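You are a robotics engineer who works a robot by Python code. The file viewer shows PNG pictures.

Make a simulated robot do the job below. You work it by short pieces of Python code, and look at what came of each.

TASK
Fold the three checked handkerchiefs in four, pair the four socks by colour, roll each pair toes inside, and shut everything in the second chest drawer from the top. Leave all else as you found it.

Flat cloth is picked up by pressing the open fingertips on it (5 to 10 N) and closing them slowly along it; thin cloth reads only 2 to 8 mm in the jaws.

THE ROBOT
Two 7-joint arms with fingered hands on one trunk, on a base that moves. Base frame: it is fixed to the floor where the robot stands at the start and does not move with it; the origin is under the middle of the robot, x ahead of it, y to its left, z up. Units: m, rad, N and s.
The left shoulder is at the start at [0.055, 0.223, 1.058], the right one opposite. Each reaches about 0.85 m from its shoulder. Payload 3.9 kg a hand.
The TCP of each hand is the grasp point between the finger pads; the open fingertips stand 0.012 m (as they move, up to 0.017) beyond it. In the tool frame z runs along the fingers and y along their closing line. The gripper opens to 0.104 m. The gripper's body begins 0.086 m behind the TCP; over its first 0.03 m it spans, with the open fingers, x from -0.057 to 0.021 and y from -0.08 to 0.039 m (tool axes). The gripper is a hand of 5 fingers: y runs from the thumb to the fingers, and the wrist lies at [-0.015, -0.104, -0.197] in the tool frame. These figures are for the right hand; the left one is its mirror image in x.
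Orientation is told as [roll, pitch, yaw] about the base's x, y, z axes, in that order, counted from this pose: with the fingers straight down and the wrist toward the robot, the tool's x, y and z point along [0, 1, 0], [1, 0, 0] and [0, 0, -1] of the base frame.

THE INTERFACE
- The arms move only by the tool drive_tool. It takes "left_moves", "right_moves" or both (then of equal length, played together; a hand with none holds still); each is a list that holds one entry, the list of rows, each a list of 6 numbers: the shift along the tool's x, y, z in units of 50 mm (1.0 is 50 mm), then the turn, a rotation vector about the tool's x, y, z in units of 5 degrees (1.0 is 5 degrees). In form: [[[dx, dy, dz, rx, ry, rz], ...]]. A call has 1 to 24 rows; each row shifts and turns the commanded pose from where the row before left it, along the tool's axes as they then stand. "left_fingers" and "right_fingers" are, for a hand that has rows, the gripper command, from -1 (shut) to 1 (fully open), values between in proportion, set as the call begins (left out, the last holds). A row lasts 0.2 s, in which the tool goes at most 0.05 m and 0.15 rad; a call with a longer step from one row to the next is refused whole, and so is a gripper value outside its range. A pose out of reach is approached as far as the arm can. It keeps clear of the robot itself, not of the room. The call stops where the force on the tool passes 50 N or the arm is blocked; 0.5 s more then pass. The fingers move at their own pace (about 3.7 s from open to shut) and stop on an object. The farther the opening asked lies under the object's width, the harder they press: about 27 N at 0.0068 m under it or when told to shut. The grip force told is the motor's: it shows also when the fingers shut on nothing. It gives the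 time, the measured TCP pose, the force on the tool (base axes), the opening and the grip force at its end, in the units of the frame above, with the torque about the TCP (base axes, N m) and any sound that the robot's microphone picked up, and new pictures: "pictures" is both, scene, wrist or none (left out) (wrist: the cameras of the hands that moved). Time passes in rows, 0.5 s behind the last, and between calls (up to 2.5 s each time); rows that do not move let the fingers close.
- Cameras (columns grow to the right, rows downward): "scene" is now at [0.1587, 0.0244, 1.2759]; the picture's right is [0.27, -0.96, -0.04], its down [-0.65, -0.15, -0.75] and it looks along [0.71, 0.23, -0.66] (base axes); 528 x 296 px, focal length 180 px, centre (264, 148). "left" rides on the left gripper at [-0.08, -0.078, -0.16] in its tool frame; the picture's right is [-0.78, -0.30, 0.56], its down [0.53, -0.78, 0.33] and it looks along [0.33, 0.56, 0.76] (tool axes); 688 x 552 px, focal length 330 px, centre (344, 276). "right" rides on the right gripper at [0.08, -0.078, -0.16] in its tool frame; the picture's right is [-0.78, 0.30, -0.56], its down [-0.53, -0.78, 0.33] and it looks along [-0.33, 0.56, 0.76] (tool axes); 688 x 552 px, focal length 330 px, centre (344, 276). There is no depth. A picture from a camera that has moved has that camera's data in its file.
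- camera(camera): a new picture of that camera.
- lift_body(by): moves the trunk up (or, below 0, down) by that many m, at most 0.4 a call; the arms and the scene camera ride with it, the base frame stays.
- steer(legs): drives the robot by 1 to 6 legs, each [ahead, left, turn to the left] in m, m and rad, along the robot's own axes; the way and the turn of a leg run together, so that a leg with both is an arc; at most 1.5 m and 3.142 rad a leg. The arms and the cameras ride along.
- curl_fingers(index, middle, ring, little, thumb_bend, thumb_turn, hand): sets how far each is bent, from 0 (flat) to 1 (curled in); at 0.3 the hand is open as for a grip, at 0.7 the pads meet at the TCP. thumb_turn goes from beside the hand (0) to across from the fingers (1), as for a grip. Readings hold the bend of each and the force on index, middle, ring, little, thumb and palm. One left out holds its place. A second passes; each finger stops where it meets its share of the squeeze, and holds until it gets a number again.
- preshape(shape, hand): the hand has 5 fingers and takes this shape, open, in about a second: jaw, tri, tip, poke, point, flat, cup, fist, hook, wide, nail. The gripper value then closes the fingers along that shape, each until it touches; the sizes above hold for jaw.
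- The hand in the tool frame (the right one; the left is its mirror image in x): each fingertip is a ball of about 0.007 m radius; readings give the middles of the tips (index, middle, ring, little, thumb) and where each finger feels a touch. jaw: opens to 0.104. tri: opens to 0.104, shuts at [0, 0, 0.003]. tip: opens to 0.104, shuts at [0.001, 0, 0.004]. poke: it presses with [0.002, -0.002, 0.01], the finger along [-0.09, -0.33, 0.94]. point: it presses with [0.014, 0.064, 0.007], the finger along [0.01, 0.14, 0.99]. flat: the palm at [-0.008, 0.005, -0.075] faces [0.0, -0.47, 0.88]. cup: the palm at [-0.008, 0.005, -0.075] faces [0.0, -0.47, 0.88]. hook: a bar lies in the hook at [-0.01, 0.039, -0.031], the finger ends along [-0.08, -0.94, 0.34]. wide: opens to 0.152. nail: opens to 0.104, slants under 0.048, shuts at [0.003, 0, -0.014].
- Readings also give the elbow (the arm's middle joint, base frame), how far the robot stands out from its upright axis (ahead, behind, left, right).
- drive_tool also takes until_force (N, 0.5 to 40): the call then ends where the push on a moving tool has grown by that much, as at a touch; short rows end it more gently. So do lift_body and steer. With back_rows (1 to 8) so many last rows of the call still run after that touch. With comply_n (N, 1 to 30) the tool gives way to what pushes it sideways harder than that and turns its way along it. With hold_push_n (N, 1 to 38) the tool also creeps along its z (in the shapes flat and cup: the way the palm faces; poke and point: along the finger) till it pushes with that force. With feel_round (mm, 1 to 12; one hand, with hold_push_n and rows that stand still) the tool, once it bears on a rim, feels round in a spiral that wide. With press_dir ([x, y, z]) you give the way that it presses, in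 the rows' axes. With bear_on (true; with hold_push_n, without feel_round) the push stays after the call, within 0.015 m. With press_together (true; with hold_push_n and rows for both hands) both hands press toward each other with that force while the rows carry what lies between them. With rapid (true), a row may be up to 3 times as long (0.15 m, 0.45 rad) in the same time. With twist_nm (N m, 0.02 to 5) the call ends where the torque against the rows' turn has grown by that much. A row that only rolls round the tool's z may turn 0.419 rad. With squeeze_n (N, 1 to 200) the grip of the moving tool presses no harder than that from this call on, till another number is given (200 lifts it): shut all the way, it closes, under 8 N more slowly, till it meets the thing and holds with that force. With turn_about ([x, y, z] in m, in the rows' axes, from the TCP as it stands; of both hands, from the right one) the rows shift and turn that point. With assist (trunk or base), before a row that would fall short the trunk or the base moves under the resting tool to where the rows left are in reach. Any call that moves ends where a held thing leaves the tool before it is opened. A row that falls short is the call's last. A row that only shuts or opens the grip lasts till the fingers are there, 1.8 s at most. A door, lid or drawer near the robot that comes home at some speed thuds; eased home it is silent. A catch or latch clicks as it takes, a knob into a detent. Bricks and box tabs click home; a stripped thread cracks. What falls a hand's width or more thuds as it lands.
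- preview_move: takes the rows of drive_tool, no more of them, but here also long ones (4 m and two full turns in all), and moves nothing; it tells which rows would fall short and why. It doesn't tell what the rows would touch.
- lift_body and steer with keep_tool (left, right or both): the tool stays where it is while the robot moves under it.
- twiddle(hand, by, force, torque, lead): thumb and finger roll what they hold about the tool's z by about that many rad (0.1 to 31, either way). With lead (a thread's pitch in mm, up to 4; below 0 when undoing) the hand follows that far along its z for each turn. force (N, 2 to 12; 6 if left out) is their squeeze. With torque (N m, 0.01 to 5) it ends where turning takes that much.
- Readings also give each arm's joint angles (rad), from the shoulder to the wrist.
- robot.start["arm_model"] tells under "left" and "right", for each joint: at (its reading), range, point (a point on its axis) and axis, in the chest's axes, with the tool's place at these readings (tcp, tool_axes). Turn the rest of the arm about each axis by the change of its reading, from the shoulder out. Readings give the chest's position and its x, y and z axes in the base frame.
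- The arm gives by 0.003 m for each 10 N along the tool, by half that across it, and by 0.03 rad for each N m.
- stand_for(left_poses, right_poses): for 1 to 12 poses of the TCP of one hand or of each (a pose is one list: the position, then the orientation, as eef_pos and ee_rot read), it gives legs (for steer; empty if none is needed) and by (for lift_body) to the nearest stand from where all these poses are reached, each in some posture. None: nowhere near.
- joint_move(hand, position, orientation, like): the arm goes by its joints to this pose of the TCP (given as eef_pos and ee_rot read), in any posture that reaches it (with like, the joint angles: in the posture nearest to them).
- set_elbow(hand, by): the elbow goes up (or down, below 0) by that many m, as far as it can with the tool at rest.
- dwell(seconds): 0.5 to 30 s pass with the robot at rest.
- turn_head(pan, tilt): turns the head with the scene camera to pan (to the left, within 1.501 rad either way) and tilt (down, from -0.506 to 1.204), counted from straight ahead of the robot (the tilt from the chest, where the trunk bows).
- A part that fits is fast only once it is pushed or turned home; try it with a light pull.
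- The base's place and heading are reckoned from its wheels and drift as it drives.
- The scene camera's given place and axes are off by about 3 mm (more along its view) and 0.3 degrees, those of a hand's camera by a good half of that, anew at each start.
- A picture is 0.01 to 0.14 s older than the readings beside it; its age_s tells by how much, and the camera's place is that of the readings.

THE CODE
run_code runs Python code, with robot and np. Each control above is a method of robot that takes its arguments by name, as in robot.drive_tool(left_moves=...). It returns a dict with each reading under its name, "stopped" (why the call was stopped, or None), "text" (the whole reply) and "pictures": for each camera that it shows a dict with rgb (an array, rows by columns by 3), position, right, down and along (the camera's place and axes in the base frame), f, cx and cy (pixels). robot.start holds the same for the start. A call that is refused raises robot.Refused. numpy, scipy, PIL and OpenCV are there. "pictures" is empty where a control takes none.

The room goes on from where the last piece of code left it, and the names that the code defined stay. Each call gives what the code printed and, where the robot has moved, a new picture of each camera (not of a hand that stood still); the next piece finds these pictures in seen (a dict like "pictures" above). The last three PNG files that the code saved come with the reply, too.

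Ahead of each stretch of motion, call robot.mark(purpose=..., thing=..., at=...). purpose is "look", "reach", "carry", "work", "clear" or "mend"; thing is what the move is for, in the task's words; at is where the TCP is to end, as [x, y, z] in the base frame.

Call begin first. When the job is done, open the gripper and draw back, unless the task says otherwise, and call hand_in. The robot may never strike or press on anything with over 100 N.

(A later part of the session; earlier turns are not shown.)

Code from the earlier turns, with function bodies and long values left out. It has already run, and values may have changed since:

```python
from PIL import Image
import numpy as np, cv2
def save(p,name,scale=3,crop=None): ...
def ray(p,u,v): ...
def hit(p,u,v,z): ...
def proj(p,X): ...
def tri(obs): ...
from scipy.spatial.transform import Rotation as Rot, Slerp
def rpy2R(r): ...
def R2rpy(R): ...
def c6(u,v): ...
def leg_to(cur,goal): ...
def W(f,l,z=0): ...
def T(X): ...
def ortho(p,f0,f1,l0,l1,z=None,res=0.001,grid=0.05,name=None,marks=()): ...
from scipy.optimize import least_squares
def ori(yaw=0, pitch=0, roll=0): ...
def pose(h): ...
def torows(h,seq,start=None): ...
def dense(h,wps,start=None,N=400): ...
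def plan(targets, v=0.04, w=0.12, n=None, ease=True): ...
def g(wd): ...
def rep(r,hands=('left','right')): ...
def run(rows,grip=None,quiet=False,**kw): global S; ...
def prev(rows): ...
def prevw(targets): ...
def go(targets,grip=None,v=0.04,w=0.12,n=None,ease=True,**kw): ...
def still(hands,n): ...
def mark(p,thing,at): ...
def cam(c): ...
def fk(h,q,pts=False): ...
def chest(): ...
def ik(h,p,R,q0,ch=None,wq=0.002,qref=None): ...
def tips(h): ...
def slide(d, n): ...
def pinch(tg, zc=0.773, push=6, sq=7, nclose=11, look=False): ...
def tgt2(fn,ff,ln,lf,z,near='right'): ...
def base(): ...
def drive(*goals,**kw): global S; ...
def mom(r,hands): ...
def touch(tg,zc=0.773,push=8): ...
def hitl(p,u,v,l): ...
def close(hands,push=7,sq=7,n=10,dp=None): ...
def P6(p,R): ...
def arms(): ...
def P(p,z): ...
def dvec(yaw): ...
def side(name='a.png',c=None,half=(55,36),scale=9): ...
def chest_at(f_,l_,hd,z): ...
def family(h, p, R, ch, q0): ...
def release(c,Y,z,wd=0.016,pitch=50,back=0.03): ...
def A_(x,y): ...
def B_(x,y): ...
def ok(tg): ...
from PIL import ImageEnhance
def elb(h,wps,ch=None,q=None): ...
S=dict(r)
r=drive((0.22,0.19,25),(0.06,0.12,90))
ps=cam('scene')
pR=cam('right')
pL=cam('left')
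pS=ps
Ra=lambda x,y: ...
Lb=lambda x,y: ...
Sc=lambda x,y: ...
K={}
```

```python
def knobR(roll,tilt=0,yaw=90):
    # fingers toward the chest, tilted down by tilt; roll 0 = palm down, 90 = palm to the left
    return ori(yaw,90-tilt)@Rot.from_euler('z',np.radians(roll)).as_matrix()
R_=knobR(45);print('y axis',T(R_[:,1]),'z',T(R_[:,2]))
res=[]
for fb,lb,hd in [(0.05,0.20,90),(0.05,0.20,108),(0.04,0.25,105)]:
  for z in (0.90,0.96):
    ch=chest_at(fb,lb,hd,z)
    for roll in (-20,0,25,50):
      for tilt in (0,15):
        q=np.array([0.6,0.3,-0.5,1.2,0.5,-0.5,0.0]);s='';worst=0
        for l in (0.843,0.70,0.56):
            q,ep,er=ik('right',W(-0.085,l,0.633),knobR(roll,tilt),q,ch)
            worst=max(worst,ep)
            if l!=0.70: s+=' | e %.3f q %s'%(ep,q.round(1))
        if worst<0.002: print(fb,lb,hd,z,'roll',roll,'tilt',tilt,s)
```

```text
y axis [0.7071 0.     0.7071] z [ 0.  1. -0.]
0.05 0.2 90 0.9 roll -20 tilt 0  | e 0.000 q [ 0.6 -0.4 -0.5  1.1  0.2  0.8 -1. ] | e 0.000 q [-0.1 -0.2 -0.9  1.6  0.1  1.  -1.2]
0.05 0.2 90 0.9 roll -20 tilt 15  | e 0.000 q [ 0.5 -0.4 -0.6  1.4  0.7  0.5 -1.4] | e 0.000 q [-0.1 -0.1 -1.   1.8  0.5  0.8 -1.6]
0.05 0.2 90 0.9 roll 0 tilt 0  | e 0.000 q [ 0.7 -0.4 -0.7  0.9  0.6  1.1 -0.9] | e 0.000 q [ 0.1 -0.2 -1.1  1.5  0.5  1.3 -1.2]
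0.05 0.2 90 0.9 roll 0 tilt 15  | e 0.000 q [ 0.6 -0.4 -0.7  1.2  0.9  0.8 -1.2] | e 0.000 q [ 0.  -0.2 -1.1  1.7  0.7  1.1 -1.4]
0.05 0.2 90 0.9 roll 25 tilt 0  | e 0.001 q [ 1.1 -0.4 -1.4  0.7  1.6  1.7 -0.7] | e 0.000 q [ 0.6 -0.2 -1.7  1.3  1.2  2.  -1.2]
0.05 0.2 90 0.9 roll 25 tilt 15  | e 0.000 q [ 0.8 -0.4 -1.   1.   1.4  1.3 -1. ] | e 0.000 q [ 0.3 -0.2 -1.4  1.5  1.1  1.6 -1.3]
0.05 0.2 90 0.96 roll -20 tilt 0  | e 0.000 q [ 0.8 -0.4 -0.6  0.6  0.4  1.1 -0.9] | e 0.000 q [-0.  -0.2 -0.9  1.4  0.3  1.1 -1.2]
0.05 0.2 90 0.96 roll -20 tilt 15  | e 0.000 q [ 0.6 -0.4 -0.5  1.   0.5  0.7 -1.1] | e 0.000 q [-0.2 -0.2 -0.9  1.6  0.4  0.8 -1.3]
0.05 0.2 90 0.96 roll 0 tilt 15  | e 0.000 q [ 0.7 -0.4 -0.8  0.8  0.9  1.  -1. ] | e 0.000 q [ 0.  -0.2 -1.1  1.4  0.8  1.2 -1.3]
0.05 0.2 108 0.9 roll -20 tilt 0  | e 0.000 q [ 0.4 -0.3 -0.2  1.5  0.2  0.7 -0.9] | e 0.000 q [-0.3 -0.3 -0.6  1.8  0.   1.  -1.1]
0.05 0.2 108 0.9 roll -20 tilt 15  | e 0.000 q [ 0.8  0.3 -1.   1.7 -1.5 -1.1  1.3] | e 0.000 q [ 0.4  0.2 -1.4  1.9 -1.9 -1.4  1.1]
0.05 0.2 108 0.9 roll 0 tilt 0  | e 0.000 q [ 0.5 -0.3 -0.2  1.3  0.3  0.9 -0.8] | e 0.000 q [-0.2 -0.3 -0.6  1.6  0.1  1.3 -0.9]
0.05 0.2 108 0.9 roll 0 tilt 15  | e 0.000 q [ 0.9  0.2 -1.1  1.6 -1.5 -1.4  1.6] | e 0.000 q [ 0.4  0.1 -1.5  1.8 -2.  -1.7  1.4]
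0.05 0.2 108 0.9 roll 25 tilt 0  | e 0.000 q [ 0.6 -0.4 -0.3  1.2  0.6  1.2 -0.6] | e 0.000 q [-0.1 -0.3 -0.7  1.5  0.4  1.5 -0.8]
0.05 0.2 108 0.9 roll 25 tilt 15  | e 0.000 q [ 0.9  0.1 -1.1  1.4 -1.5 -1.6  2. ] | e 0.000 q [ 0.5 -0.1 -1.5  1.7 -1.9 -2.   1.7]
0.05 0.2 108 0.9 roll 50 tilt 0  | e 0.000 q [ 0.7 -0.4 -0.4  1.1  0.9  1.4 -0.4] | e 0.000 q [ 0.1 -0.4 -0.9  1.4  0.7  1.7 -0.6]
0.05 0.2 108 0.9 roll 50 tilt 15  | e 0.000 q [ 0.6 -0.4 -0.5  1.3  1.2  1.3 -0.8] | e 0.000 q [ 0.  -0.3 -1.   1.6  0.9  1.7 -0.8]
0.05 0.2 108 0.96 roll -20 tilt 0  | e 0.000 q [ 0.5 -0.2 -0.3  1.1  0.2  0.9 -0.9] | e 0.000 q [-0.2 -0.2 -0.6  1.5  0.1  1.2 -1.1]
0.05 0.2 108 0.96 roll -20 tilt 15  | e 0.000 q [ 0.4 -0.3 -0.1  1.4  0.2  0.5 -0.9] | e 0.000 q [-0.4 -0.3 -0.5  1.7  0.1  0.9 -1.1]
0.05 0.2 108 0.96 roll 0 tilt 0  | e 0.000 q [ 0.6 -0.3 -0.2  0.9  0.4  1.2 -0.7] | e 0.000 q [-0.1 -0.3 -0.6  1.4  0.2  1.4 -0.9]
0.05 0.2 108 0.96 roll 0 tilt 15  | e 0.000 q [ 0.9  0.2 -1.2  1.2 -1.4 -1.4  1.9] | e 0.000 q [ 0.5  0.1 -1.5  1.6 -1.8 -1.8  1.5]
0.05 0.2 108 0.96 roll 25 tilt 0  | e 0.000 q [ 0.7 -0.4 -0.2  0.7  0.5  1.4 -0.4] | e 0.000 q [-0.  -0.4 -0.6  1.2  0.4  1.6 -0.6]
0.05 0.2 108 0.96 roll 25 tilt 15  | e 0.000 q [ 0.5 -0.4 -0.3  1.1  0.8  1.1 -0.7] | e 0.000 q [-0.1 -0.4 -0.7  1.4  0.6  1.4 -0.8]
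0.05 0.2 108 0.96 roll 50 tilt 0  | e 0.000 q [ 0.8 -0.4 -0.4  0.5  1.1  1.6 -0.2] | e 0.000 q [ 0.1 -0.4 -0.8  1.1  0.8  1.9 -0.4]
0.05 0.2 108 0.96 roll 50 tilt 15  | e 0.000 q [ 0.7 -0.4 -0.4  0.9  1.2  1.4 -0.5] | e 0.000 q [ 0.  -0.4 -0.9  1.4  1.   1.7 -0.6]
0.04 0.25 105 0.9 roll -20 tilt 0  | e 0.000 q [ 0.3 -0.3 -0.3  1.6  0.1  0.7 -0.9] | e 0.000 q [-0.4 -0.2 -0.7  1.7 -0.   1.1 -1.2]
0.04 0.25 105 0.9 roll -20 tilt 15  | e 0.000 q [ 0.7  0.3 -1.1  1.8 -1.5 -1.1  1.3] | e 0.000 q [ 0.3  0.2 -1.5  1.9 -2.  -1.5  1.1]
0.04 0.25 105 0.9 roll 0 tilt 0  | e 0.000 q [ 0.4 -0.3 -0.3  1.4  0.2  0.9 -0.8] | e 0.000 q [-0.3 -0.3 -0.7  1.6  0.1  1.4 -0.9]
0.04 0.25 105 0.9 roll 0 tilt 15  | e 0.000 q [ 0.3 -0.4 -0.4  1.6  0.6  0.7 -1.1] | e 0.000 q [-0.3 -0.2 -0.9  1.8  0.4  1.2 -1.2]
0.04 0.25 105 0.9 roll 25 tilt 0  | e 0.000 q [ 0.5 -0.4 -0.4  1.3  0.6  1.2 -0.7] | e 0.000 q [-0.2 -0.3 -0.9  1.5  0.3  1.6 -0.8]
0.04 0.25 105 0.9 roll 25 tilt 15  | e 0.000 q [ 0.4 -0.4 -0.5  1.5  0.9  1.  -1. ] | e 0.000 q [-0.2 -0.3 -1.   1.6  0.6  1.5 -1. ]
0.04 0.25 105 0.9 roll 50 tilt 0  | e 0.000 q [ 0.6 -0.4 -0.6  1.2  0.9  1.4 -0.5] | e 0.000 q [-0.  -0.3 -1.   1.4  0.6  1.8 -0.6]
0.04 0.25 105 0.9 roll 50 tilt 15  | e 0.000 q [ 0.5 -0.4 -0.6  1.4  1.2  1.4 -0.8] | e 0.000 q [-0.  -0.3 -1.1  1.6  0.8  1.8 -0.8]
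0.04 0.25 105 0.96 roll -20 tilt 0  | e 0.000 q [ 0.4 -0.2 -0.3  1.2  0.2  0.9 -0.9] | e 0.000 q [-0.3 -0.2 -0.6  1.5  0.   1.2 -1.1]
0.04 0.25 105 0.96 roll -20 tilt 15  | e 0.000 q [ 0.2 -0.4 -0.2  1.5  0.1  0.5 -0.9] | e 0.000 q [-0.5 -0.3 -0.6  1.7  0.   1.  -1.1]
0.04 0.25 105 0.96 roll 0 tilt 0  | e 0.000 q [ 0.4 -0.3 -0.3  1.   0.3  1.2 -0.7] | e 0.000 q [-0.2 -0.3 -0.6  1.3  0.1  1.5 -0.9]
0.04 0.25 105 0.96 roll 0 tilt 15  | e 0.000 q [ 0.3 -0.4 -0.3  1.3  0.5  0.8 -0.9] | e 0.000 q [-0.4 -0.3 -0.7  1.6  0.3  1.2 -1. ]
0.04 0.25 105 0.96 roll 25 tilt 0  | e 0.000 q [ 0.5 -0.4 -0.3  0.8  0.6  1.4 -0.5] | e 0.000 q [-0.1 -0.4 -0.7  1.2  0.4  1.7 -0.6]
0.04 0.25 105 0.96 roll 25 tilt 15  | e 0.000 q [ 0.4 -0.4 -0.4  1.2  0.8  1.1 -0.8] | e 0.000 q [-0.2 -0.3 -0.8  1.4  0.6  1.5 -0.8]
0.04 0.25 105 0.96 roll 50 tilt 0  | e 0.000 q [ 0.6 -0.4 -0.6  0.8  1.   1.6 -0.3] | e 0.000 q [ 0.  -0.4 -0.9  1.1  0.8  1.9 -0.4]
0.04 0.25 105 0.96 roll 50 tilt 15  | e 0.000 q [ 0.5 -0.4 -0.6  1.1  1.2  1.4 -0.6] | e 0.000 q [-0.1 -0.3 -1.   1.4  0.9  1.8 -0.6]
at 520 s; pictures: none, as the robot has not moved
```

```python
def fam2(h,p,R,ch,q0,q3s=np.arange(-0.2,-2.0,-0.3)):
    c,C=ch;pc=C.T@(W(*p)-c);Rc=C.T@R;q=np.array(q0,float)
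    for q3 in q3s:
        def res(x):
            qq=np.r_[x[:2],q3,x[2:]];a,B=fk(h,qq);return np.r_[a-pc,0.2*Rot.from_matrix(B@Rc.T).as_rotvec()]
        o=least_squares(res,np.r_[q[:2],q[3:]],max_nfev=40)
        if np.linalg.norm(o.fun)<2e-3:
            q=np.r_[o.x[:2],q3,o.x[2:]]
            print('   elbow',T(C@fk(h,q,True)[2][3]+c).round(2),'q',q.round(2))
ch=chest_at(0.05,0.19,110,0.93)
for roll,tilt in [(-20,12),(-40,12)]:
    for l in (0.843,0.55):
        print(roll,tilt,l)
        fam2('right',(-0.085,l,0.633),knobR(roll,tilt),ch,[0.4,-0.2,-0.2,1.4,0.2,0.6,-0.9])
```

```text
-20 12 0.843
   elbow [0.13 0.38 0.6 ] q [ 0.4  -0.25 -0.2   1.49  0.44  0.51 -1.11]
   elbow [0.19 0.43 0.59] q [ 0.49  0.   -0.5   1.49  1.04  0.71 -1.49]
   elbow [0.23 0.49 0.61] q [ 0.64  0.2  -0.8   1.49  1.39  0.95 -1.61]
   elbow [0.25 0.55 0.64] q [ 0.82  0.32 -1.1   1.49  1.64  1.19 -1.62]
   elbow [0.25 0.59 0.67] q [ 1.02  0.38 -1.4   1.49  1.84  1.4  -1.59]
   elbow [0.24 0.63 0.71] q [ 1.23  0.39 -1.7   1.49  2.04  1.59 -1.51]
-20 12 0.55
   elbow [0.04 0.13 0.79] q [-0.67 -0.88 -0.2   1.81 -0.79  1.13 -0.41]
   elbow [0.15 0.14 0.7 ] q [-0.46 -0.42 -0.5   1.81 -0.11  0.89 -0.96]
   elbow [0.23 0.21 0.64] q [-0.2  -0.09 -0.8   1.81  0.54  0.99 -1.51]
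   elbow [0.27 0.3  0.6 ] q [ 0.07  0.11 -1.1   1.81  0.94  1.24 -1.81]
   elbow [0.26 0.39 0.59] q [ 0.36  0.2  -1.4   1.81  1.2   1.52 -1.96]
   elbow [0.24 0.47 0.6 ] q [ 0.64  0.21 -1.7   1.81  1.41  1.81 -2.04]
-40 12 0.843
   elbow [0.15 0.38 0.6 ] q [ 0.38 -0.18 -0.2   1.62  0.37  0.23 -1.29]
   elbow [0.22 0.43 0.59] q [ 0.48  0.09 -0.5   1.62  1.26  0.47 -1.93]
   elbow [0.26 0.5  0.61] q [ 0.64  0.3  -0.8   1.62  1.57  0.74 -2.01]
   elbow [0.28 0.55 0.65] q [ 0.83  0.43 -1.1   1.62  1.77  0.98 -1.98]
   elbow [0.28 0.6  0.69] q [ 1.04  0.49 -1.4   1.62  1.92  1.19 -1.91]
   elbow [0.27 0.64 0.73] q [ 1.26  0.49 -1.7   1.62  2.08  1.38 -1.82]
-40 12 0.55
   elbow [0.03 0.13 0.82] q [-0.77 -0.94 -0.2   1.95 -1.12  1.07 -0.44]
   elbow [0.17 0.12 0.71] q [-0.52 -0.38 -0.5   1.95 -0.29  0.64 -1.08]
   elbow [0.26 0.21 0.64] q [-0.24 -0.01 -0.8   1.95  0.63  0.73 -1.86]
   elbow [0.29 0.31 0.6 ] q [ 0.05  0.2  -1.1   1.95  1.08  1.03 -2.19]
   elbow [0.29 0.4  0.6 ] q [ 0.34  0.29 -1.4   1.95  1.32  1.33 -2.31]
   elbow [0.26 0.48 0.61] q [ 0.64  0.3  -1.7   1.95  1.51  1.63 -2.36]
at 520 s; pictures: none, as the robot has not moved
```

```python
def rel2tab(a,b,bs): 
    h=np.radians(bs[2]);return np.array([bs[0]+a*np.cos(h)-b*np.sin(h),bs[1]+a*np.sin(h)+b*np.cos(h)])
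def tab2rel(p,bs):
    h=np.radians(bs[2]);d=np.array(p[:2])-bs[:2];return np.array([d[0]*np.cos(h)+d[1]*np.sin(h),-d[0]*np.sin(h)+d[1]*np.cos(h)])
def jpath(h,q1,n=8):
    q0=np.array(S[h+'_joint angles']);c,C=chest()
    for t in np.linspace(0,1,n+1):
        q=q0+(q1-q0)*t;a,B,J=fk(h,q,True);sx=1 if h=='right' else -1
        print('  tcp',T(C@a+c).round(2),'cam',T(C@(a+B@[0.08*sx,-0.078,-0.16])+c).round(2),'wrist',T(C@J[5]+c).round(2),'elbow',T(C@J[3]+c).round(2))
bs1=np.array([0.05,0.19,110]);bs0=np.array(base());print(bs0)
rel=tab2rel((-0.085,0.72),bs1);p0=rel2tab(*rel,bs0);print(rel,p0)
Rp=knobR(-20,18,yaw=90-(110-bs0[2]))
q1,ep,er=ik('right',W(p0[0],p0[1],0.745),Rp,np.array([0.5,0.2,-0.8,1.6,1.2,0.9,-1.6]));print(q1,ep,er)
jpath('right',q1)
```

```text
[ 0.0565  0.125  89.6106]
[ 0.5442 -0.0544] [0.1146 0.6688]
[ 0.2942  0.0811 -0.7601  1.7438  1.436   0.8897 -1.8978] 9.679196872299487e-06 0.00011110683840919571
  tcp [0.35 0.63 0.92] cam [0.43 0.5  1.05] wrist [0.51 0.57 1.08] elbow [0.6  0.29 1.02]
  tcp [0.25 0.62 0.91] cam [0.4  0.52 0.99] wrist [0.44 0.61 1.03] elbow [0.58 0.33 1.  ]
  tcp [0.16 0.6  0.91] cam [0.35 0.53 0.92] wrist [0.38 0.62 0.97] elbow [0.55 0.37 0.96]
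  tcp [0.1  0.59 0.94] cam [0.27 0.54 0.86] wrist [0.32 0.62 0.91] elbow [0.52 0.39 0.91]
  tcp [0.07 0.6  0.96] cam [0.19 0.53 0.82] wrist [0.26 0.6  0.85] elbow [0.48 0.39 0.85]
  tcp [0.06 0.63 0.96] cam [0.11 0.53 0.8 ] wrist [0.21 0.57 0.8 ] elbow [0.44 0.38 0.79]
  tcp [0.08 0.66 0.93] cam [0.06 0.53 0.78] wrist [0.16 0.53 0.76] elbow [0.39 0.34 0.74]
  tcp [0.1  0.68 0.85] cam [0.02 0.54 0.75] wrist [0.12 0.49 0.74] elbow [0.34 0.29 0.7 ]
  tcp [0.11 0.67 0.75] cam [0.01 0.51 0.7 ] wrist [0.09 0.45 0.72] elbow [0.29 0.23 0.69]
at 520 s; pictures: none, as the robot has not moved
```

```python
mark('reach','knob of the second drawer',(-0.085,0.72,0.655))
p6=P6((p0[0],p0[1],0.745),Rp)
r=robot.joint_move(hand='right',position=p6[:3],orientation=p6[3:],like=[float(x) for x in q1]);S=dict(r);rep(r,['right']);arms()
r=drive((0.05,0.19,110))
r=robot.lift_body(by=-0.085);S=dict(r);rep(r,['left','right']);arms()
```

```text
t 524.4 stopped: None
  right [0.1152 0.6692 0.745 ] rpy [-46.8 -63.3 119.7] F [-1.2  0.9  0.1] w 0.0692 gf 0.1 ff [0.1, 0.1, 0.1, 0.0, 0.0, 0.1]
  left elbow [-0.4243  0.387   0.946 ] q [1.386, 0.956, -0.768, 1.944, 1.281, -1.257, 0.274]
  right elbow [0.38   0.4086 0.788 ] q [0.995, 0.367, -1.646, 1.752, -1.096, -1.676, 1.382]
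  chest [0.0556 0.1568 1.0205] pitch 0.222 travel [-0.142, 0.25] [0.61, 0.43, 0.56, 0.38]
base [  0.0514   0.1877 109.2631] None [0.61, 0.43, 0.56, 0.38]
t 530.8 stopped: None
  left [-0.3236  0.646   0.8372] rpy [ -0.7 -12.   76. ] F [ 0.  -0.1 -0.2] w 0.0145 gf 0.5 ff [0.1, 0.1, 0.0, 0.0, 0.0, 0.0]
  right [-0.0793  0.7217  0.6615] rpy [-46.8 -63.4 139.3] F [-1.3  0.1 -0.2] w 0.0692 gf 0.0 ff [0.0, 0.0, 0.0, 0.0, 0.1, 0.1]
  left elbow [-0.5007  0.3171  0.814 ] q [1.424, 0.913, -0.49, 2.094, 1.274, -1.468, 0.328]
  right elbow [0.2614 0.4391 0.587 ] q [0.518, 0.237, -0.979, 1.925, -1.559, -1.122, 1.119]
  chest [0.0212 0.2639 0.9203] pitch 0.385 travel [-0.057, 0.335] [0.61, 0.46, 0.56, 0.35]
at 531 s; pictures: scene, right, left
```

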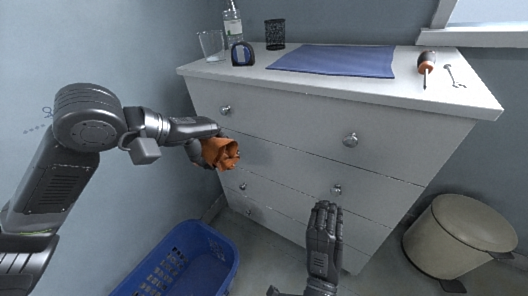

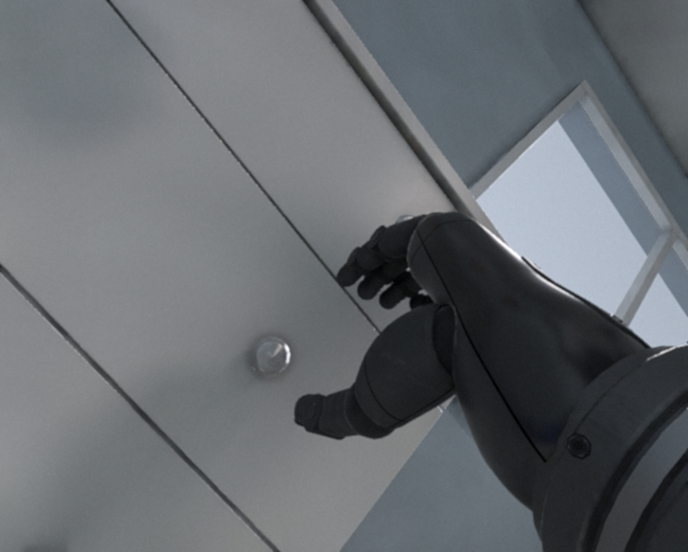

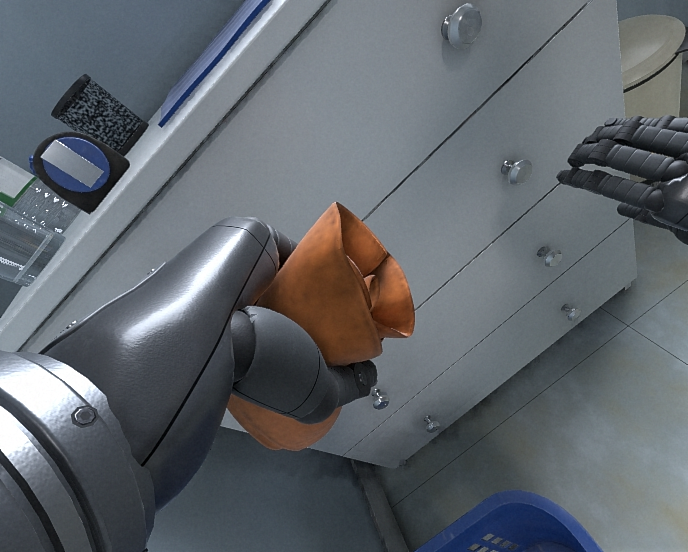

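```python
pR=cam('right');pL=cam('left');pS=cam('scene')
save(pR,'a.png',10,(235,320,305,390)); save(pL,'b.png',12,(490,145,545,200))
```

```text
at 533 s; pictures: a.png, b.png
```

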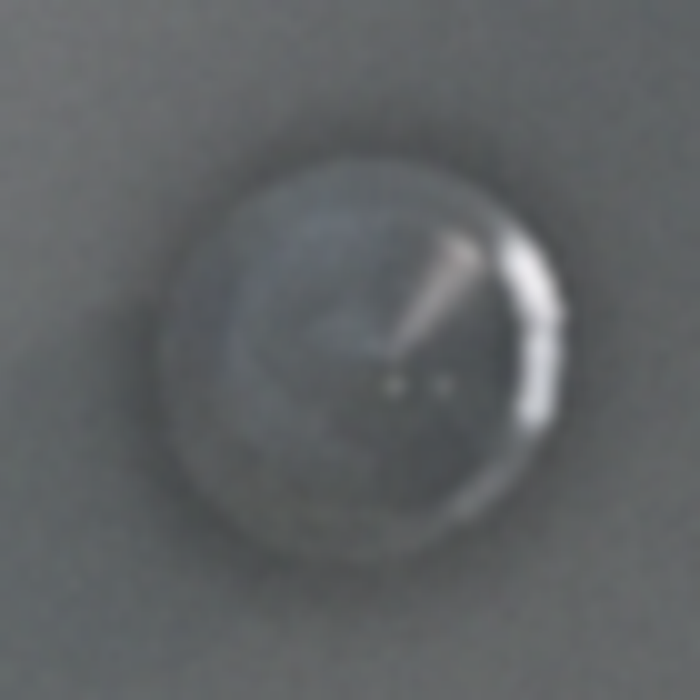

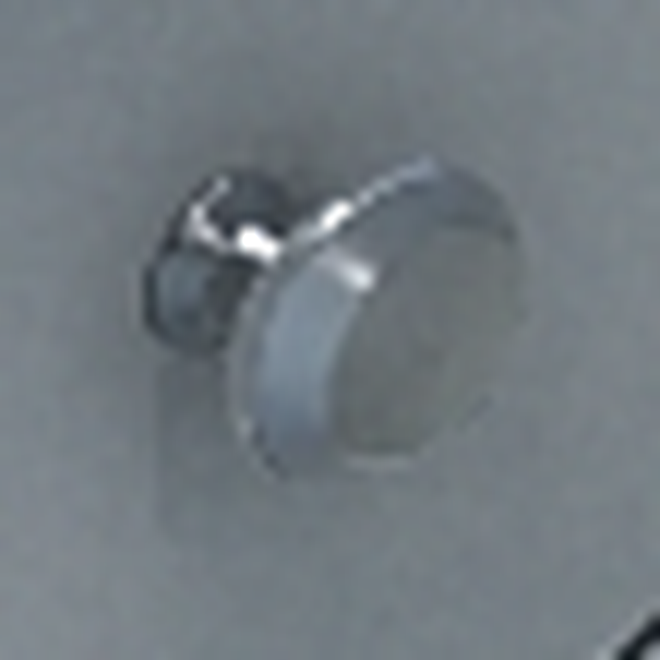

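```python
X,e=tri([(pR,235+36.3,320+35.8),(pL,490+368/12,145+318/12)]);kn=T(X);print('rim centre',kn,e,'dia',40.5/330*((X-np.array(pR['position']))@np.array(pR['along'])))
X,e=tri([(pR,235+38.8,320+35.8),(pL,490+428/12,145+340/12)]);print('face',T(X),e)
for l in (0.858,0.863,0.868): print('base',hitl(pL,490+220/12,145+262/12,l))
# other knobs for the direction of the runners
X,e=tri([(pL,381,402),(pS,227,157)]);print('k2l?',T(X),e)
print('k2l',hitl(pL,381.5,402,kn[1]),'k1r',hitl(pL,464,25,kn[1]),'k3r',hitl(pL,553.5,258.5,kn[1]))
Rg=knobR(-20,12)
o=prevw({'right':[((kn[0],0.80,kn[2]),Rg),((kn[0],0.843,kn[2]),Rg),((kn[0],0.75,kn[2]),Rg),((kn[0],0.65,kn[2]),Rg),((kn[0],0.60,kn[2]),Rg),((kn[0],0.55,kn[2]),Rg),((kn[0],0.52,kn[2]),Rg)]})
elb('right',[((kn[0],l,kn[2]),Rg) for l in (0.8,0.843,0.75,0.65,0.55)])
```

```text
rim centre [-0.0793  0.8423  0.6325] [array([-1.9, -0.9]), array([ 1.2, -1.3])] dia 0.035894857583114226
face [-0.0796  0.8332  0.6334] [array([-2., -1.]), array([ 1.3, -1.4])]
base [-0.0848  0.858   0.6382]
base [-0.0819  0.863   0.6332]
base [-0.0791  0.868   0.6282]
k2l? [-0.3294  0.6472  0.8166] [array([-16.8, -48.8]), array([-8.8,  8.9])]
k2l [-0.4778  0.8423  0.4266] k1r [-0.0822  0.8423  0.8297] k3r [-0.0815  0.8423  0.417 ]
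7 rows: every row is in reach
right fingertips at the last pose, as now bent (base frame): [[0.541, -0.01, 0.667], [0.539, -0.026, 0.672], [0.533, -0.041, 0.679], [0.519, -0.052, 0.688], [0.517, -0.041, 0.591]]
  right [-0.079  0.8    0.633] err 0.000 0.00 elbow [0.257 0.49  0.602] q [ 0.68  0.28 -0.96  1.62 -1.64 -1.09  1.43]
  right [-0.079  0.843  0.633] err 0.000 0.00 elbow [0.248 0.513 0.611] q [ 0.76  0.27 -0.93  1.52 -1.61 -1.04  1.49]
  right [-0.079  0.75   0.633] err 0.000 0.00 elbow [0.264 0.464 0.594] q [ 0.59  0.27 -1.01  1.72 -1.69 -1.15  1.36]
  right [-0.079  0.65   0.633] err 0.000 0.00 elbow [0.272 0.41  0.584] q [ 0.43  0.24 -1.13  1.84 -1.84 -1.26  1.27]
  right [-0.079  0.55   0.633] err 0.000 0.00 elbow [0.273 0.356 0.583] q [ 0.28  0.19 -1.29  1.86 -2.02 -1.39  1.2 ]
at 533 s; pictures: scene
```

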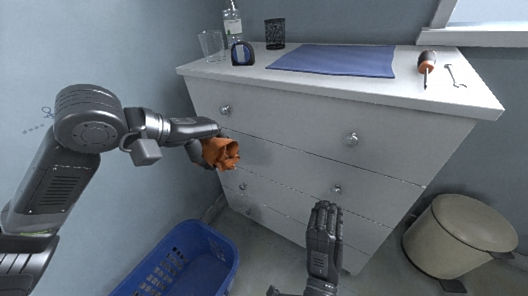

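```python
Rg=knobR(-20,5)
kx=np.array([-0.0805,0.847,0.633])+0.002*T(Rg[:,0])
tg={'right':[((kx[0],0.79,kx[2]+0.004),knobR(-20,8)),(tuple(kx),Rg)]}
if ok(tg):
    mark('reach','knob of the second drawer',tuple(kx))
    r=go(tg,grip={'right':0.055},v=0.022)
    print(tips('right'))
    pL=cam('left');save(pL,'b.png',7,(470,110,600,230))
```

```text
t 535.0 stopped: None
  right [-0.0827  0.8475  0.631 ] rpy [-74.8 -69.3 165.7] F [-1.9  0.2  0.3] w 0.0549 gf 0.0 ff [0.0, 0.0, 0.1, 0.2, 0.0, 0.0]
  > right joints allow a turn about the tool's z of: [1.745, -4.538]
[[-0.1003  0.8542  0.66  ]
 [-0.0841  0.8552  0.6662]
 [-0.0678  0.8512  0.6734]
 [-0.0557  0.8406  0.6812]
 [-0.0704  0.8475  0.5975]]
at 535 s; pictures: scene, right, b.png
```

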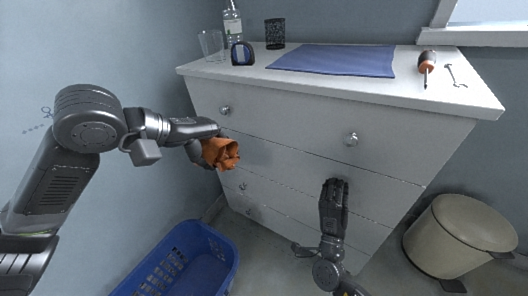

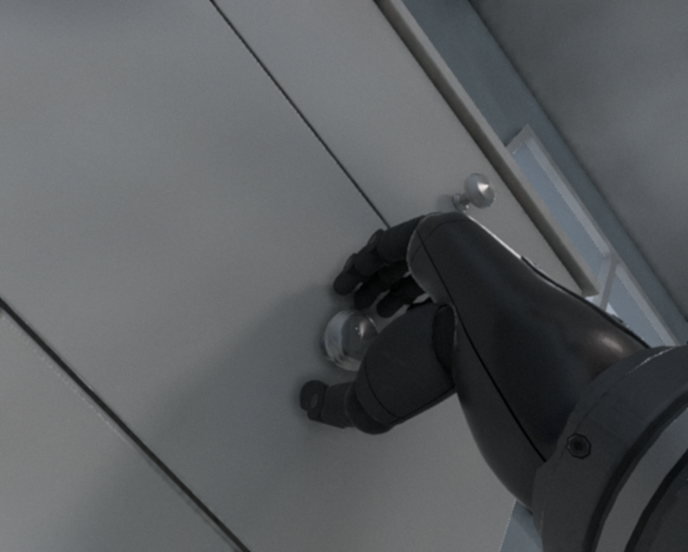

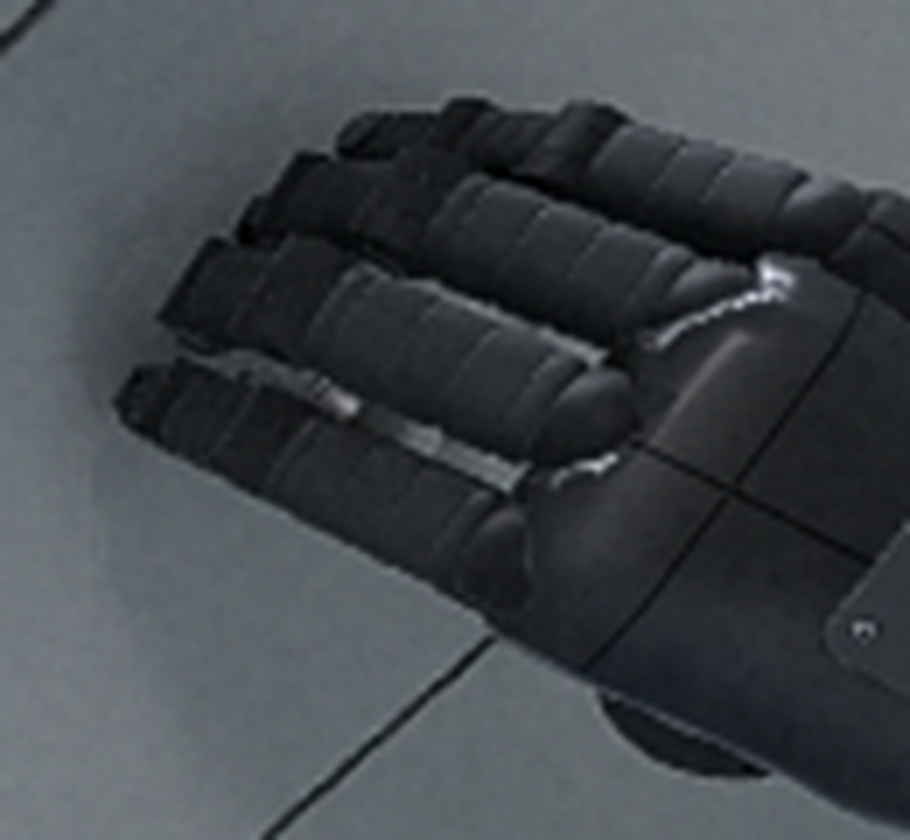

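```python
r=run(still(['right'],5),grip={'right':0},squeeze_n=26)
print(tips('right'));F0=np.array(S['right_wrist_force'])
p,R=pose('right');p=T(p)
mark('work','open the second drawer',(p[0],0.56,p[2]))
r=go({'right':[((p[0],p[1]-0.025,p[2]),R)]},n=5,ease=False,until_force=36)
print(r['text'][-600:]);print(tips('right'))
```

```text
t 537.8 stopped: None
  right [-0.0833  0.8501  0.6274] rpy [-74.9 -69.1 165.7] F [-4.7  7.1  0.4] w 0.0151 gf 26.4 ff [12.5, 8.1, 0.6, 0.0, 21.5, 0.0]
  > left_mean force: [-0.35, -0.06, -0.02]
  > right_mean force: [2.79, 1.83, 0.32]
  > right_touch: [[0.0045, 0.014, -0.0041], [-0.011, 0.013, -0.0008], [-0.023, 0.0104, -0.0058], -, [-0.0005, -0.0132, -0.0031]]
  > right joints allow a turn about the tool's z of: [1.745, -4.538]
[[-0.0936  0.8538  0.6358]
 [-0.0773  0.8548  0.6443]
 [-0.0608  0.8513  0.6452]
 [-0.0465  0.8405  0.6526]
 [-0.0793  0.851   0.6133]]
t 539.2 stopped: None
  right [-0.0837  0.8249  0.6271] rpy [-74.8 -69.  165.7] F [-7.1  8.4 -0.6] w 0.0143 gf 26.6 ff [16.4, 8.4, 0.8, 0.1, 21.9, 0.0]
  > right_touch: [[0.004, 0.0139, -0.0047], [-0.0118, 0.0126, -0.0001], [-0.0229, 0.0115, -0.0062], -, [-0.0009, -0.0121, -0.003]]
  > right joints allow a turn about the tool's z of: [1.92, -4.363]
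3]]
right_touch: [[0.004, 0.0139, -0.0047], [-0.0118, 0.0126, -0.0001], [-0.0229, 0.0115, -0.0062], -, [-0.0009, -0.0121, -0.003]]
right_joint angles: [0.742, 0.258, -0.979, 1.457, -1.778, -1.129, 1.585]
right_elbow: [0.447, -0.3429, 0.608]
right joints allow a turn about the tool's z of: [1.92, -4.363]
trunk travel left (down, up): [-0.057, 0.335]
robot x, y, heading: [0.1733, -0.0883, 0.132]
stands out: [0.67, 0.46, 0.56, 0.37]
chest position: [0.2569, -0.0736, 0.9197]
chest axes: [[0.9137, 0.1206, -0.3881], [-0.1315, 0.9913, -0.0014], [0.3846, 0.0523, 0.9216]]
head pan, tilt: [0.201, 0.302]
[[-0.0932  0.8292  0.635 ]
 [-0.0788  0.8289  0.644 ]
 [-0.0612  0.8261  0.645 ]
 [-0.047   0.8153  0.6524]
 [-0.0797  0.8258  0.613 ]]
at 539 s; pictures: scene, right
```

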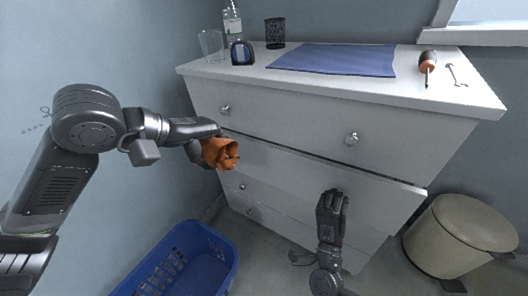

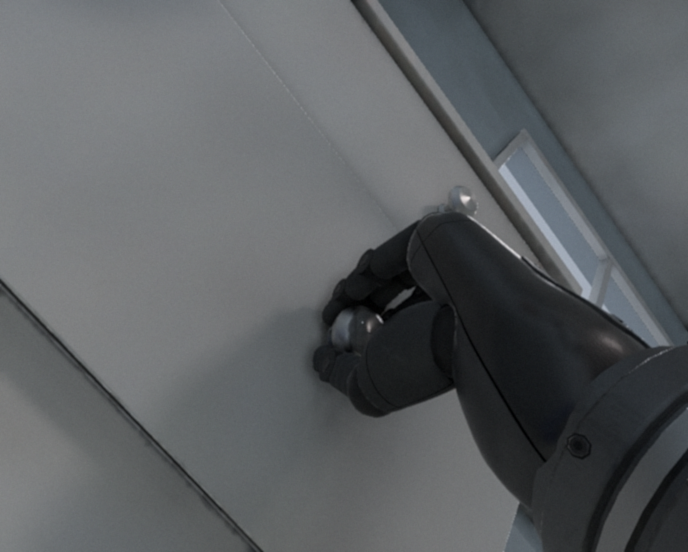

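```python
p,R=pose('right');p=T(p)
r=go({'right':[((p[0],p[1]-0.18,p[2]),R)]},v=0.02,comply_n=5)
print(tips('right')[[0,4]])
if not r['stopped']:
    p,R=pose('right');p=T(p)
    r=go({'right':[((p[0],p[1]-0.105,p[2]),R)]},v=0.008,ease=False,comply_n=5,until_force=12)
    print(tips('right')[[0,4]]);arms()
```

```text
t 542.0 stopped: None
  right [-0.086   0.6455  0.6267] rpy [-75.5 -69.  165.5] F [-5.2  8.6  0.2] w 0.0143 gf 25.9 ff [15.4, 9.7, 1.5, 0.0, 21.2, 0.1]
  > right_touch: [[0.0024, 0.0138, -0.0055], [-0.0112, 0.0134, 0.0008], [-0.0249, 0.0125, -0.0066], -, [-0.0015, -0.0122, -0.003]]
  > right joints allow a turn about the tool's z of: [1.222, -3.142]
[[-0.0957  0.6493  0.6357]
 [-0.0819  0.6464  0.6126]]
t 546.7 stopped: None
  right [-0.0871  0.5403  0.6267] rpy [-75.8 -69.1 165.1] F [-7.1  8.8  0.2] w 0.0143 gf 26.1 ff [15.9, 9.6, 1.4, 0.1, 21.4, 0.0]
  > right_touch: [[0.0031, 0.0148, -0.0048], [-0.0112, 0.0143, 0.0005], [-0.0242, 0.0115, -0.0044], -, [-0.0006, -0.0117, -0.0031]]
  > right joints allow a turn about the tool's z of: [0.873, -1.396]
[[-0.0967  0.5441  0.6357]
 [-0.083   0.5412  0.6126]]
  left elbow [-0.5007  0.3171  0.813 ] q [1.421, 0.913, -0.49, 2.096, 1.267, -1.463, 0.326]
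  right elbow [0.26   0.3519 0.58  ] q [0.283, 0.154, -1.292, 1.724, -2.161, -1.45, 1.262]
  chest [0.0202 0.265  0.9198] pitch 0.387 travel [-0.057, 0.335] [0.61, 0.46, 0.56, 0.31]
at 547 s; pictures: scene, right
```

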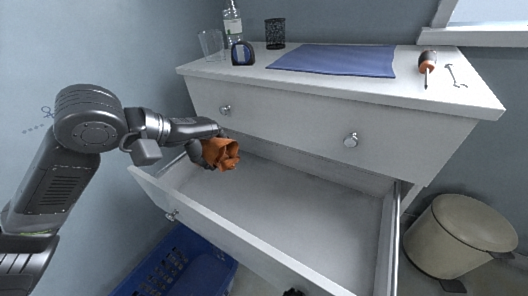

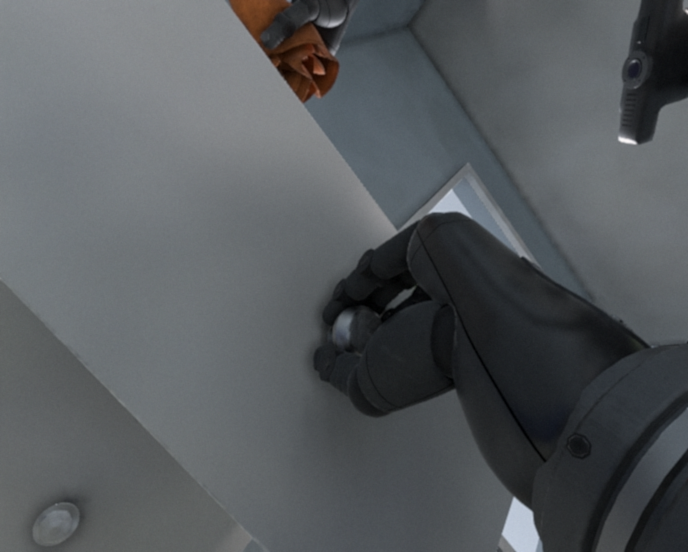

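```python
pS=cam('scene');pL=cam('left')
im=Image.fromarray(pS['rgb']).crop((110,110,450,296)).resize((340*4,186*4),Image.LANCZOS); ImageEnhance.Contrast(im).enhance(1.8).save('a.png')
im=Image.fromarray(pL['rgb']).resize((1032,828),Image.LANCZOS); ImageEnhance.Contrast(im).enhance(1.6).save('b.png')
```

```text
at 547 s; pictures: a.png, b.png
```

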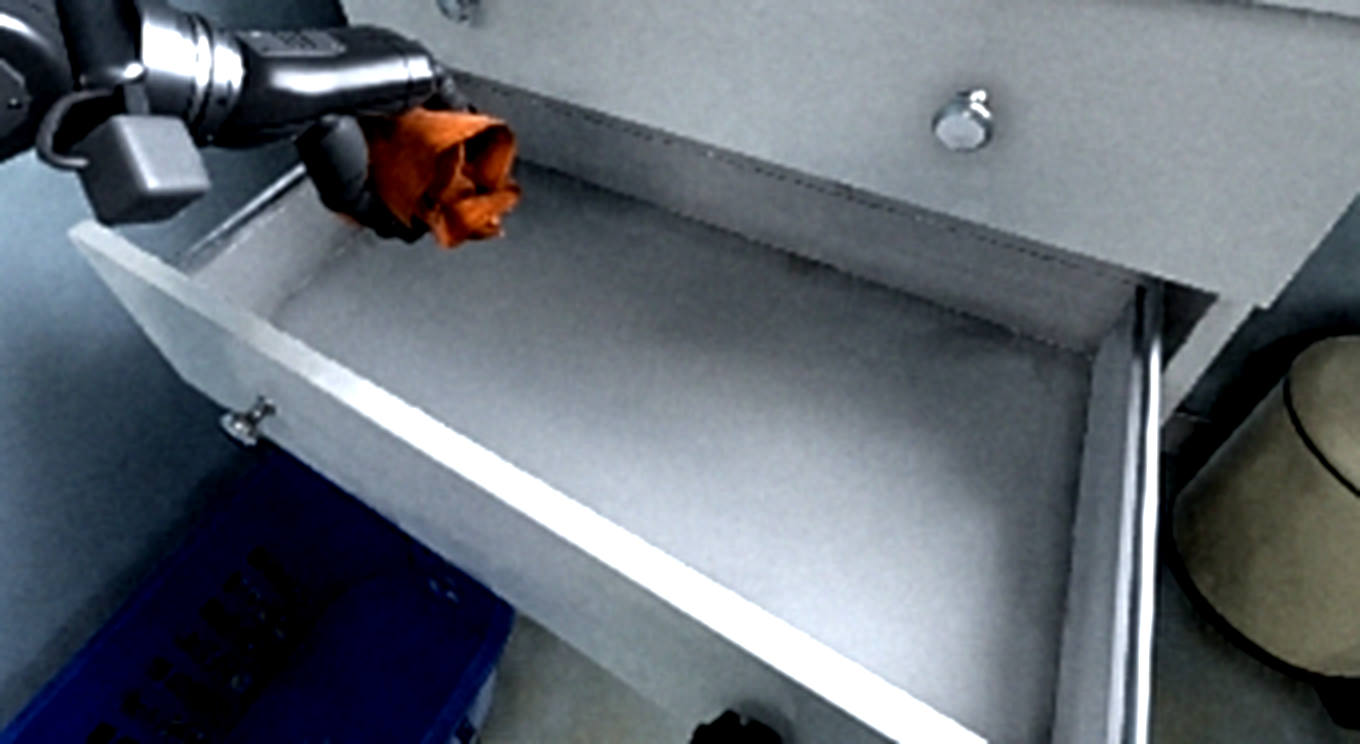

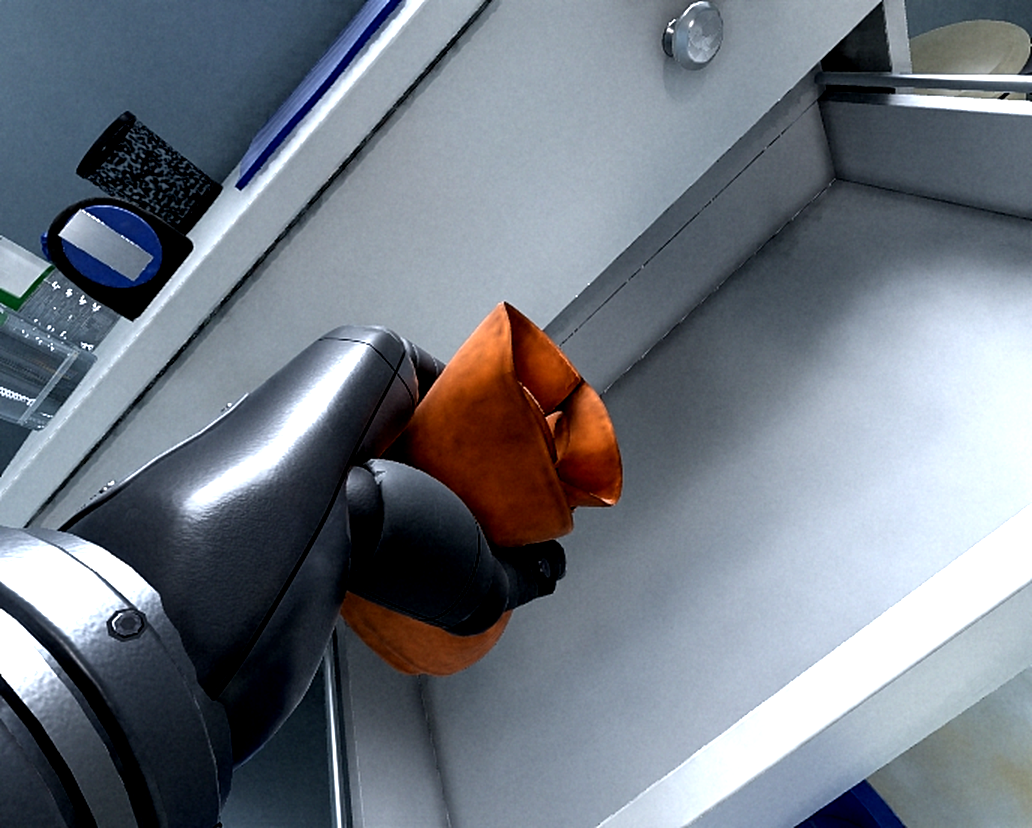

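```python
Sa=lambda x,y:(pS,110+x/4,110+y/4);Lb=lambda x,y:(pL,x/1.5,y/1.5)
X,e=tri([Sa(1093,358),Lb(835,180)]);cb=T(X);print('back right floor corner',cb,e)
X,e=tri([Sa(1143,285),Lb(818,78)]);print('rail back right',T(X),e)
for z in (0.56,cb[2]):
    print(z,'left floor edge',T(hit(*Lb(422,680),z)),T(hit(*Lb(450,826),z)),T(hit(*Sa(275,312),z)),'| right',T(hit(*Lb(1030,218),z)),T(hit(*Sa(1053,740),z)),'| back',T(hit(*Lb(610,388),z)))
for x,y in [(598,826),(1030,507),(722,826),(1030,575)]: print('front top',T(hit(*Lb(x,y),0.737)))
for x,y in [(70,232),(88,222),(985,740),(905,742)]: print('front top S',T(hit(*Sa(x,y),0.737)))
```

```text
back right floor corner [0.0778 0.961  0.5389] [array([-0. ,  0.2]), array([-0.4, -0.2])]
rail back right [0.0741 0.9419 0.6643] [array([-0. , -1.5]), array([3. , 1.5])]
0.56 left floor edge [-0.6205  0.81    0.56  ] [-0.6258  0.6793  0.56  ] [-0.621   0.6512  0.56  ] | right [0.0631 0.7596 0.56  ] [0.07  0.649 0.56 ] | back [-0.2619  0.9399  0.56  ]
0.5388852115602302 left floor edge [-0.6381  0.8246  0.5389] [-0.6436  0.6872  0.5389] [-0.6422  0.6589  0.5389] | right [0.0804 0.7717 0.5389] [0.0752 0.6566 0.5389] | back [-0.2611  0.9611  0.5389]
front top [-0.4007  0.5762  0.737 ]
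front top [-0.1939  0.5742  0.737 ]
front top [-0.3533  0.5535  0.737 ]
front top [-0.2136  0.5593  0.737 ]
front top S [-0.6602  0.5654  0.737 ]
front top S [-0.6579  0.5788  0.737 ]
front top S [0.004  0.5725 0.737 ]
front top S [-0.0234  0.5566  0.737 ]
at 547 s; pictures: none, as the robot has not moved
```

```python
def boxes(df=0,dl=0):
    B={'front':([-0.665,0.556,0.53],[0.10,0.576,0.737]),'left':([-0.66,0.56,0.53],[-0.638,0.96,0.672]),'right':([0.072,0.56,0.53],[0.095,0.96,0.672]),
       'chest':([-0.67,0.863,0.738],[0.10,1.3,0.95]),'top':([-0.68,0.85,0.92],[0.115,1.3,0.95]),'k1r':([-0.10,0.833,0.812],[-0.062,0.87,0.85]),'k1l':([-0.497,0.833,0.812],[-0.459,0.87,0.85])}
    return {k:(np.array(a)+[df,dl,0],np.array(b)+[df,dl,0]) for k,(a,b) in B.items()}
BX=boxes()
def clear(h,q,ch=None):
    c,C=ch or chest();a,B,J=fk(h,q,True);sx=1 if h=='right' else -1
    el,wr=J[3],J[5];pts=[('elbow',el,0.062)]+[('fore',el+(wr-el)*t,0.043) for t in np.linspace(0.15,0.9,11)]+[('wrist',wr,0.05),('cam',a+B@[0.085*sx,-0.085,-0.175],0.035)]
    pts+=[('hand',a+B@np.array([x*sx,y,z]),r) for x,y,z,r in [(-0.015,-0.06,-0.14,0.04),(0,0.0,-0.095,0.03),(-0.035,0.0,-0.095,0.03),(0.005,0.03,-0.06,0.02),(-0.04,0.03,-0.06,0.02)]]
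    best=(9,'','')
    for nm,p,r in pts:
        X=T(C@p+c)
        for k,(lo,hi) in BX.items():
            d=np.linalg.norm(np.maximum(0,np.maximum(lo-X,X-hi)))-r
            if d<best[0]: best=(round(float(d),3),nm,k)
    return best
def elb(h,wps,ch=None,q=None):
    q=np.array(S[h+'_joint angles']) if q is None else q
    c,C=ch or chest()
    for p,R in wps:
        q,ep,er=ik(h,W(*p),R,q,(c,C))
        print(' ',h,np.round(p,3),'err %.3f %.2f'%(ep,er),'elbow',T(C@fk(h,q,True)[2][3]+c).round(3),'q',q.round(2),clear(h,q,(c,C)))
    return q
for yaw,pt in [(85,0),(85,-8),(100,-8)]:
    print(yaw,pt)
    for e,q in family('left',W(-0.55,0.785,0.553),ori(yaw,pt),chest(),S['left_joint angles']): print('  ',e.round(2),q.round(2),clear('left',q))
```

```text
85 0
   [-0.42  0.42  0.76] [ 1.39  0.48 -0.4   0.65  0.97 -1.07 -0.67] (-0.026, 'fore', 'front')
   [-0.44  0.41  0.77] [ 1.43  0.54 -0.65  0.65  1.18 -0.99 -0.63] (-0.021, 'fore', 'front')
   [-0.45  0.41  0.79] [ 1.49  0.59 -0.9   0.65  1.38 -0.92 -0.6 ] (-0.015, 'fore', 'front')
   [-0.45  0.41  0.8 ] [ 1.56  0.63 -1.15  0.65  1.58 -0.85 -0.59] (-0.009, 'fore', 'front')
   [-0.46  0.41  0.82] [ 1.64  0.65 -1.4   0.65  1.79 -0.78 -0.61] (-0.003, 'fore', 'front')
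   [-0.46  0.41  0.84] [ 1.72  0.65 -1.65  0.65  2.02 -0.71 -0.64] (0.003, 'fore', 'front')
   [-0.46  0.42  0.85] [ 1.8   0.64 -1.9   0.65  2.26 -0.65 -0.7 ] (0.008, 'fore', 'front')
   [-0.46  0.43  0.87] [ 1.87  0.61 -2.15  0.65  2.54 -0.6  -0.79] (0.014, 'fore', 'front')
85 -8
   [-0.4   0.46  0.8 ] [ 1.55  0.38 -0.4   0.37  0.85 -1.11 -0.73] (0.003, 'fore', 'front')
   [-0.41  0.46  0.8 ] [ 1.58  0.42 -0.65  0.37  1.07 -1.07 -0.7 ] (0.005, 'fore', 'front')
   [-0.42  0.45  0.81] [ 1.61  0.45 -0.9   0.37  1.3  -1.03 -0.68] (0.008, 'fore', 'front')
   [-0.42  0.45  0.82] [ 1.65  0.47 -1.15  0.37  1.52 -0.99 -0.67] (0.011, 'fore', 'front')
   [-0.42  0.45  0.83] [ 1.69  0.48 -1.4   0.37  1.76 -0.94 -0.67] (0.015, 'fore', 'front')
   [-0.43  0.46  0.84] [ 1.74  0.48 -1.65  0.37  1.99 -0.9  -0.69] (0.019, 'fore', 'front')
   [-0.42  0.46  0.84] [ 1.79  0.48 -1.9   0.37  2.24 -0.86 -0.72] (0.023, 'fore', 'front')
   [-0.42  0.46  0.85] [ 1.83  0.46 -2.15  0.37  2.5  -0.83 -0.76] (0.024, 'hand', 'left')
   [-0.42  0.47  0.86] [ 1.86  0.43 -2.4   0.37  2.77 -0.81 -0.82] (0.024, 'hand', 'left')
100 -8
   [-0.41  0.44  0.77] [ 1.44  0.41 -0.4   0.62  0.7  -1.12 -0.31] (-0.014, 'fore', 'front')
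   [-0.42  0.43  0.78] [ 1.48  0.47 -0.65  0.62  0.9  -1.07 -0.26] (-0.009, 'fore', 'front')
   [-0.43  0.43  0.79] [ 1.53  0.52 -0.9   0.62  1.1  -1.01 -0.21] (-0.003, 'fore', 'front')
   [-0.44  0.43  0.81] [ 1.6   0.56 -1.15  0.62  1.3  -0.94 -0.18] (0.005, 'fore', 'front')
   [-0.44  0.43  0.82] [ 1.67  0.58 -1.4   0.62  1.5  -0.87 -0.16] (0.012, 'fore', 'front')
   [-0.45  0.43  0.84] [ 1.75  0.58 -1.65  0.62  1.71 -0.8  -0.17] (0.018, 'fore', 'front')
   [-0.45  0.44  0.86] [ 1.82  0.57 -1.9   0.62  1.94 -0.74 -0.19] (0.021, 'hand', 'left')
   [-0.44  0.45  0.87] [ 1.89  0.54 -2.15  0.62  2.19 -0.68 -0.24] (0.021, 'hand', 'left')
   [-0.43  0.46  0.88] [ 1.95  0.49 -2.4   0.62  2.47 -0.62 -0.32] (0.021, 'hand', 'left')
at 547 s; pictures: none, as the robot has not moved
```

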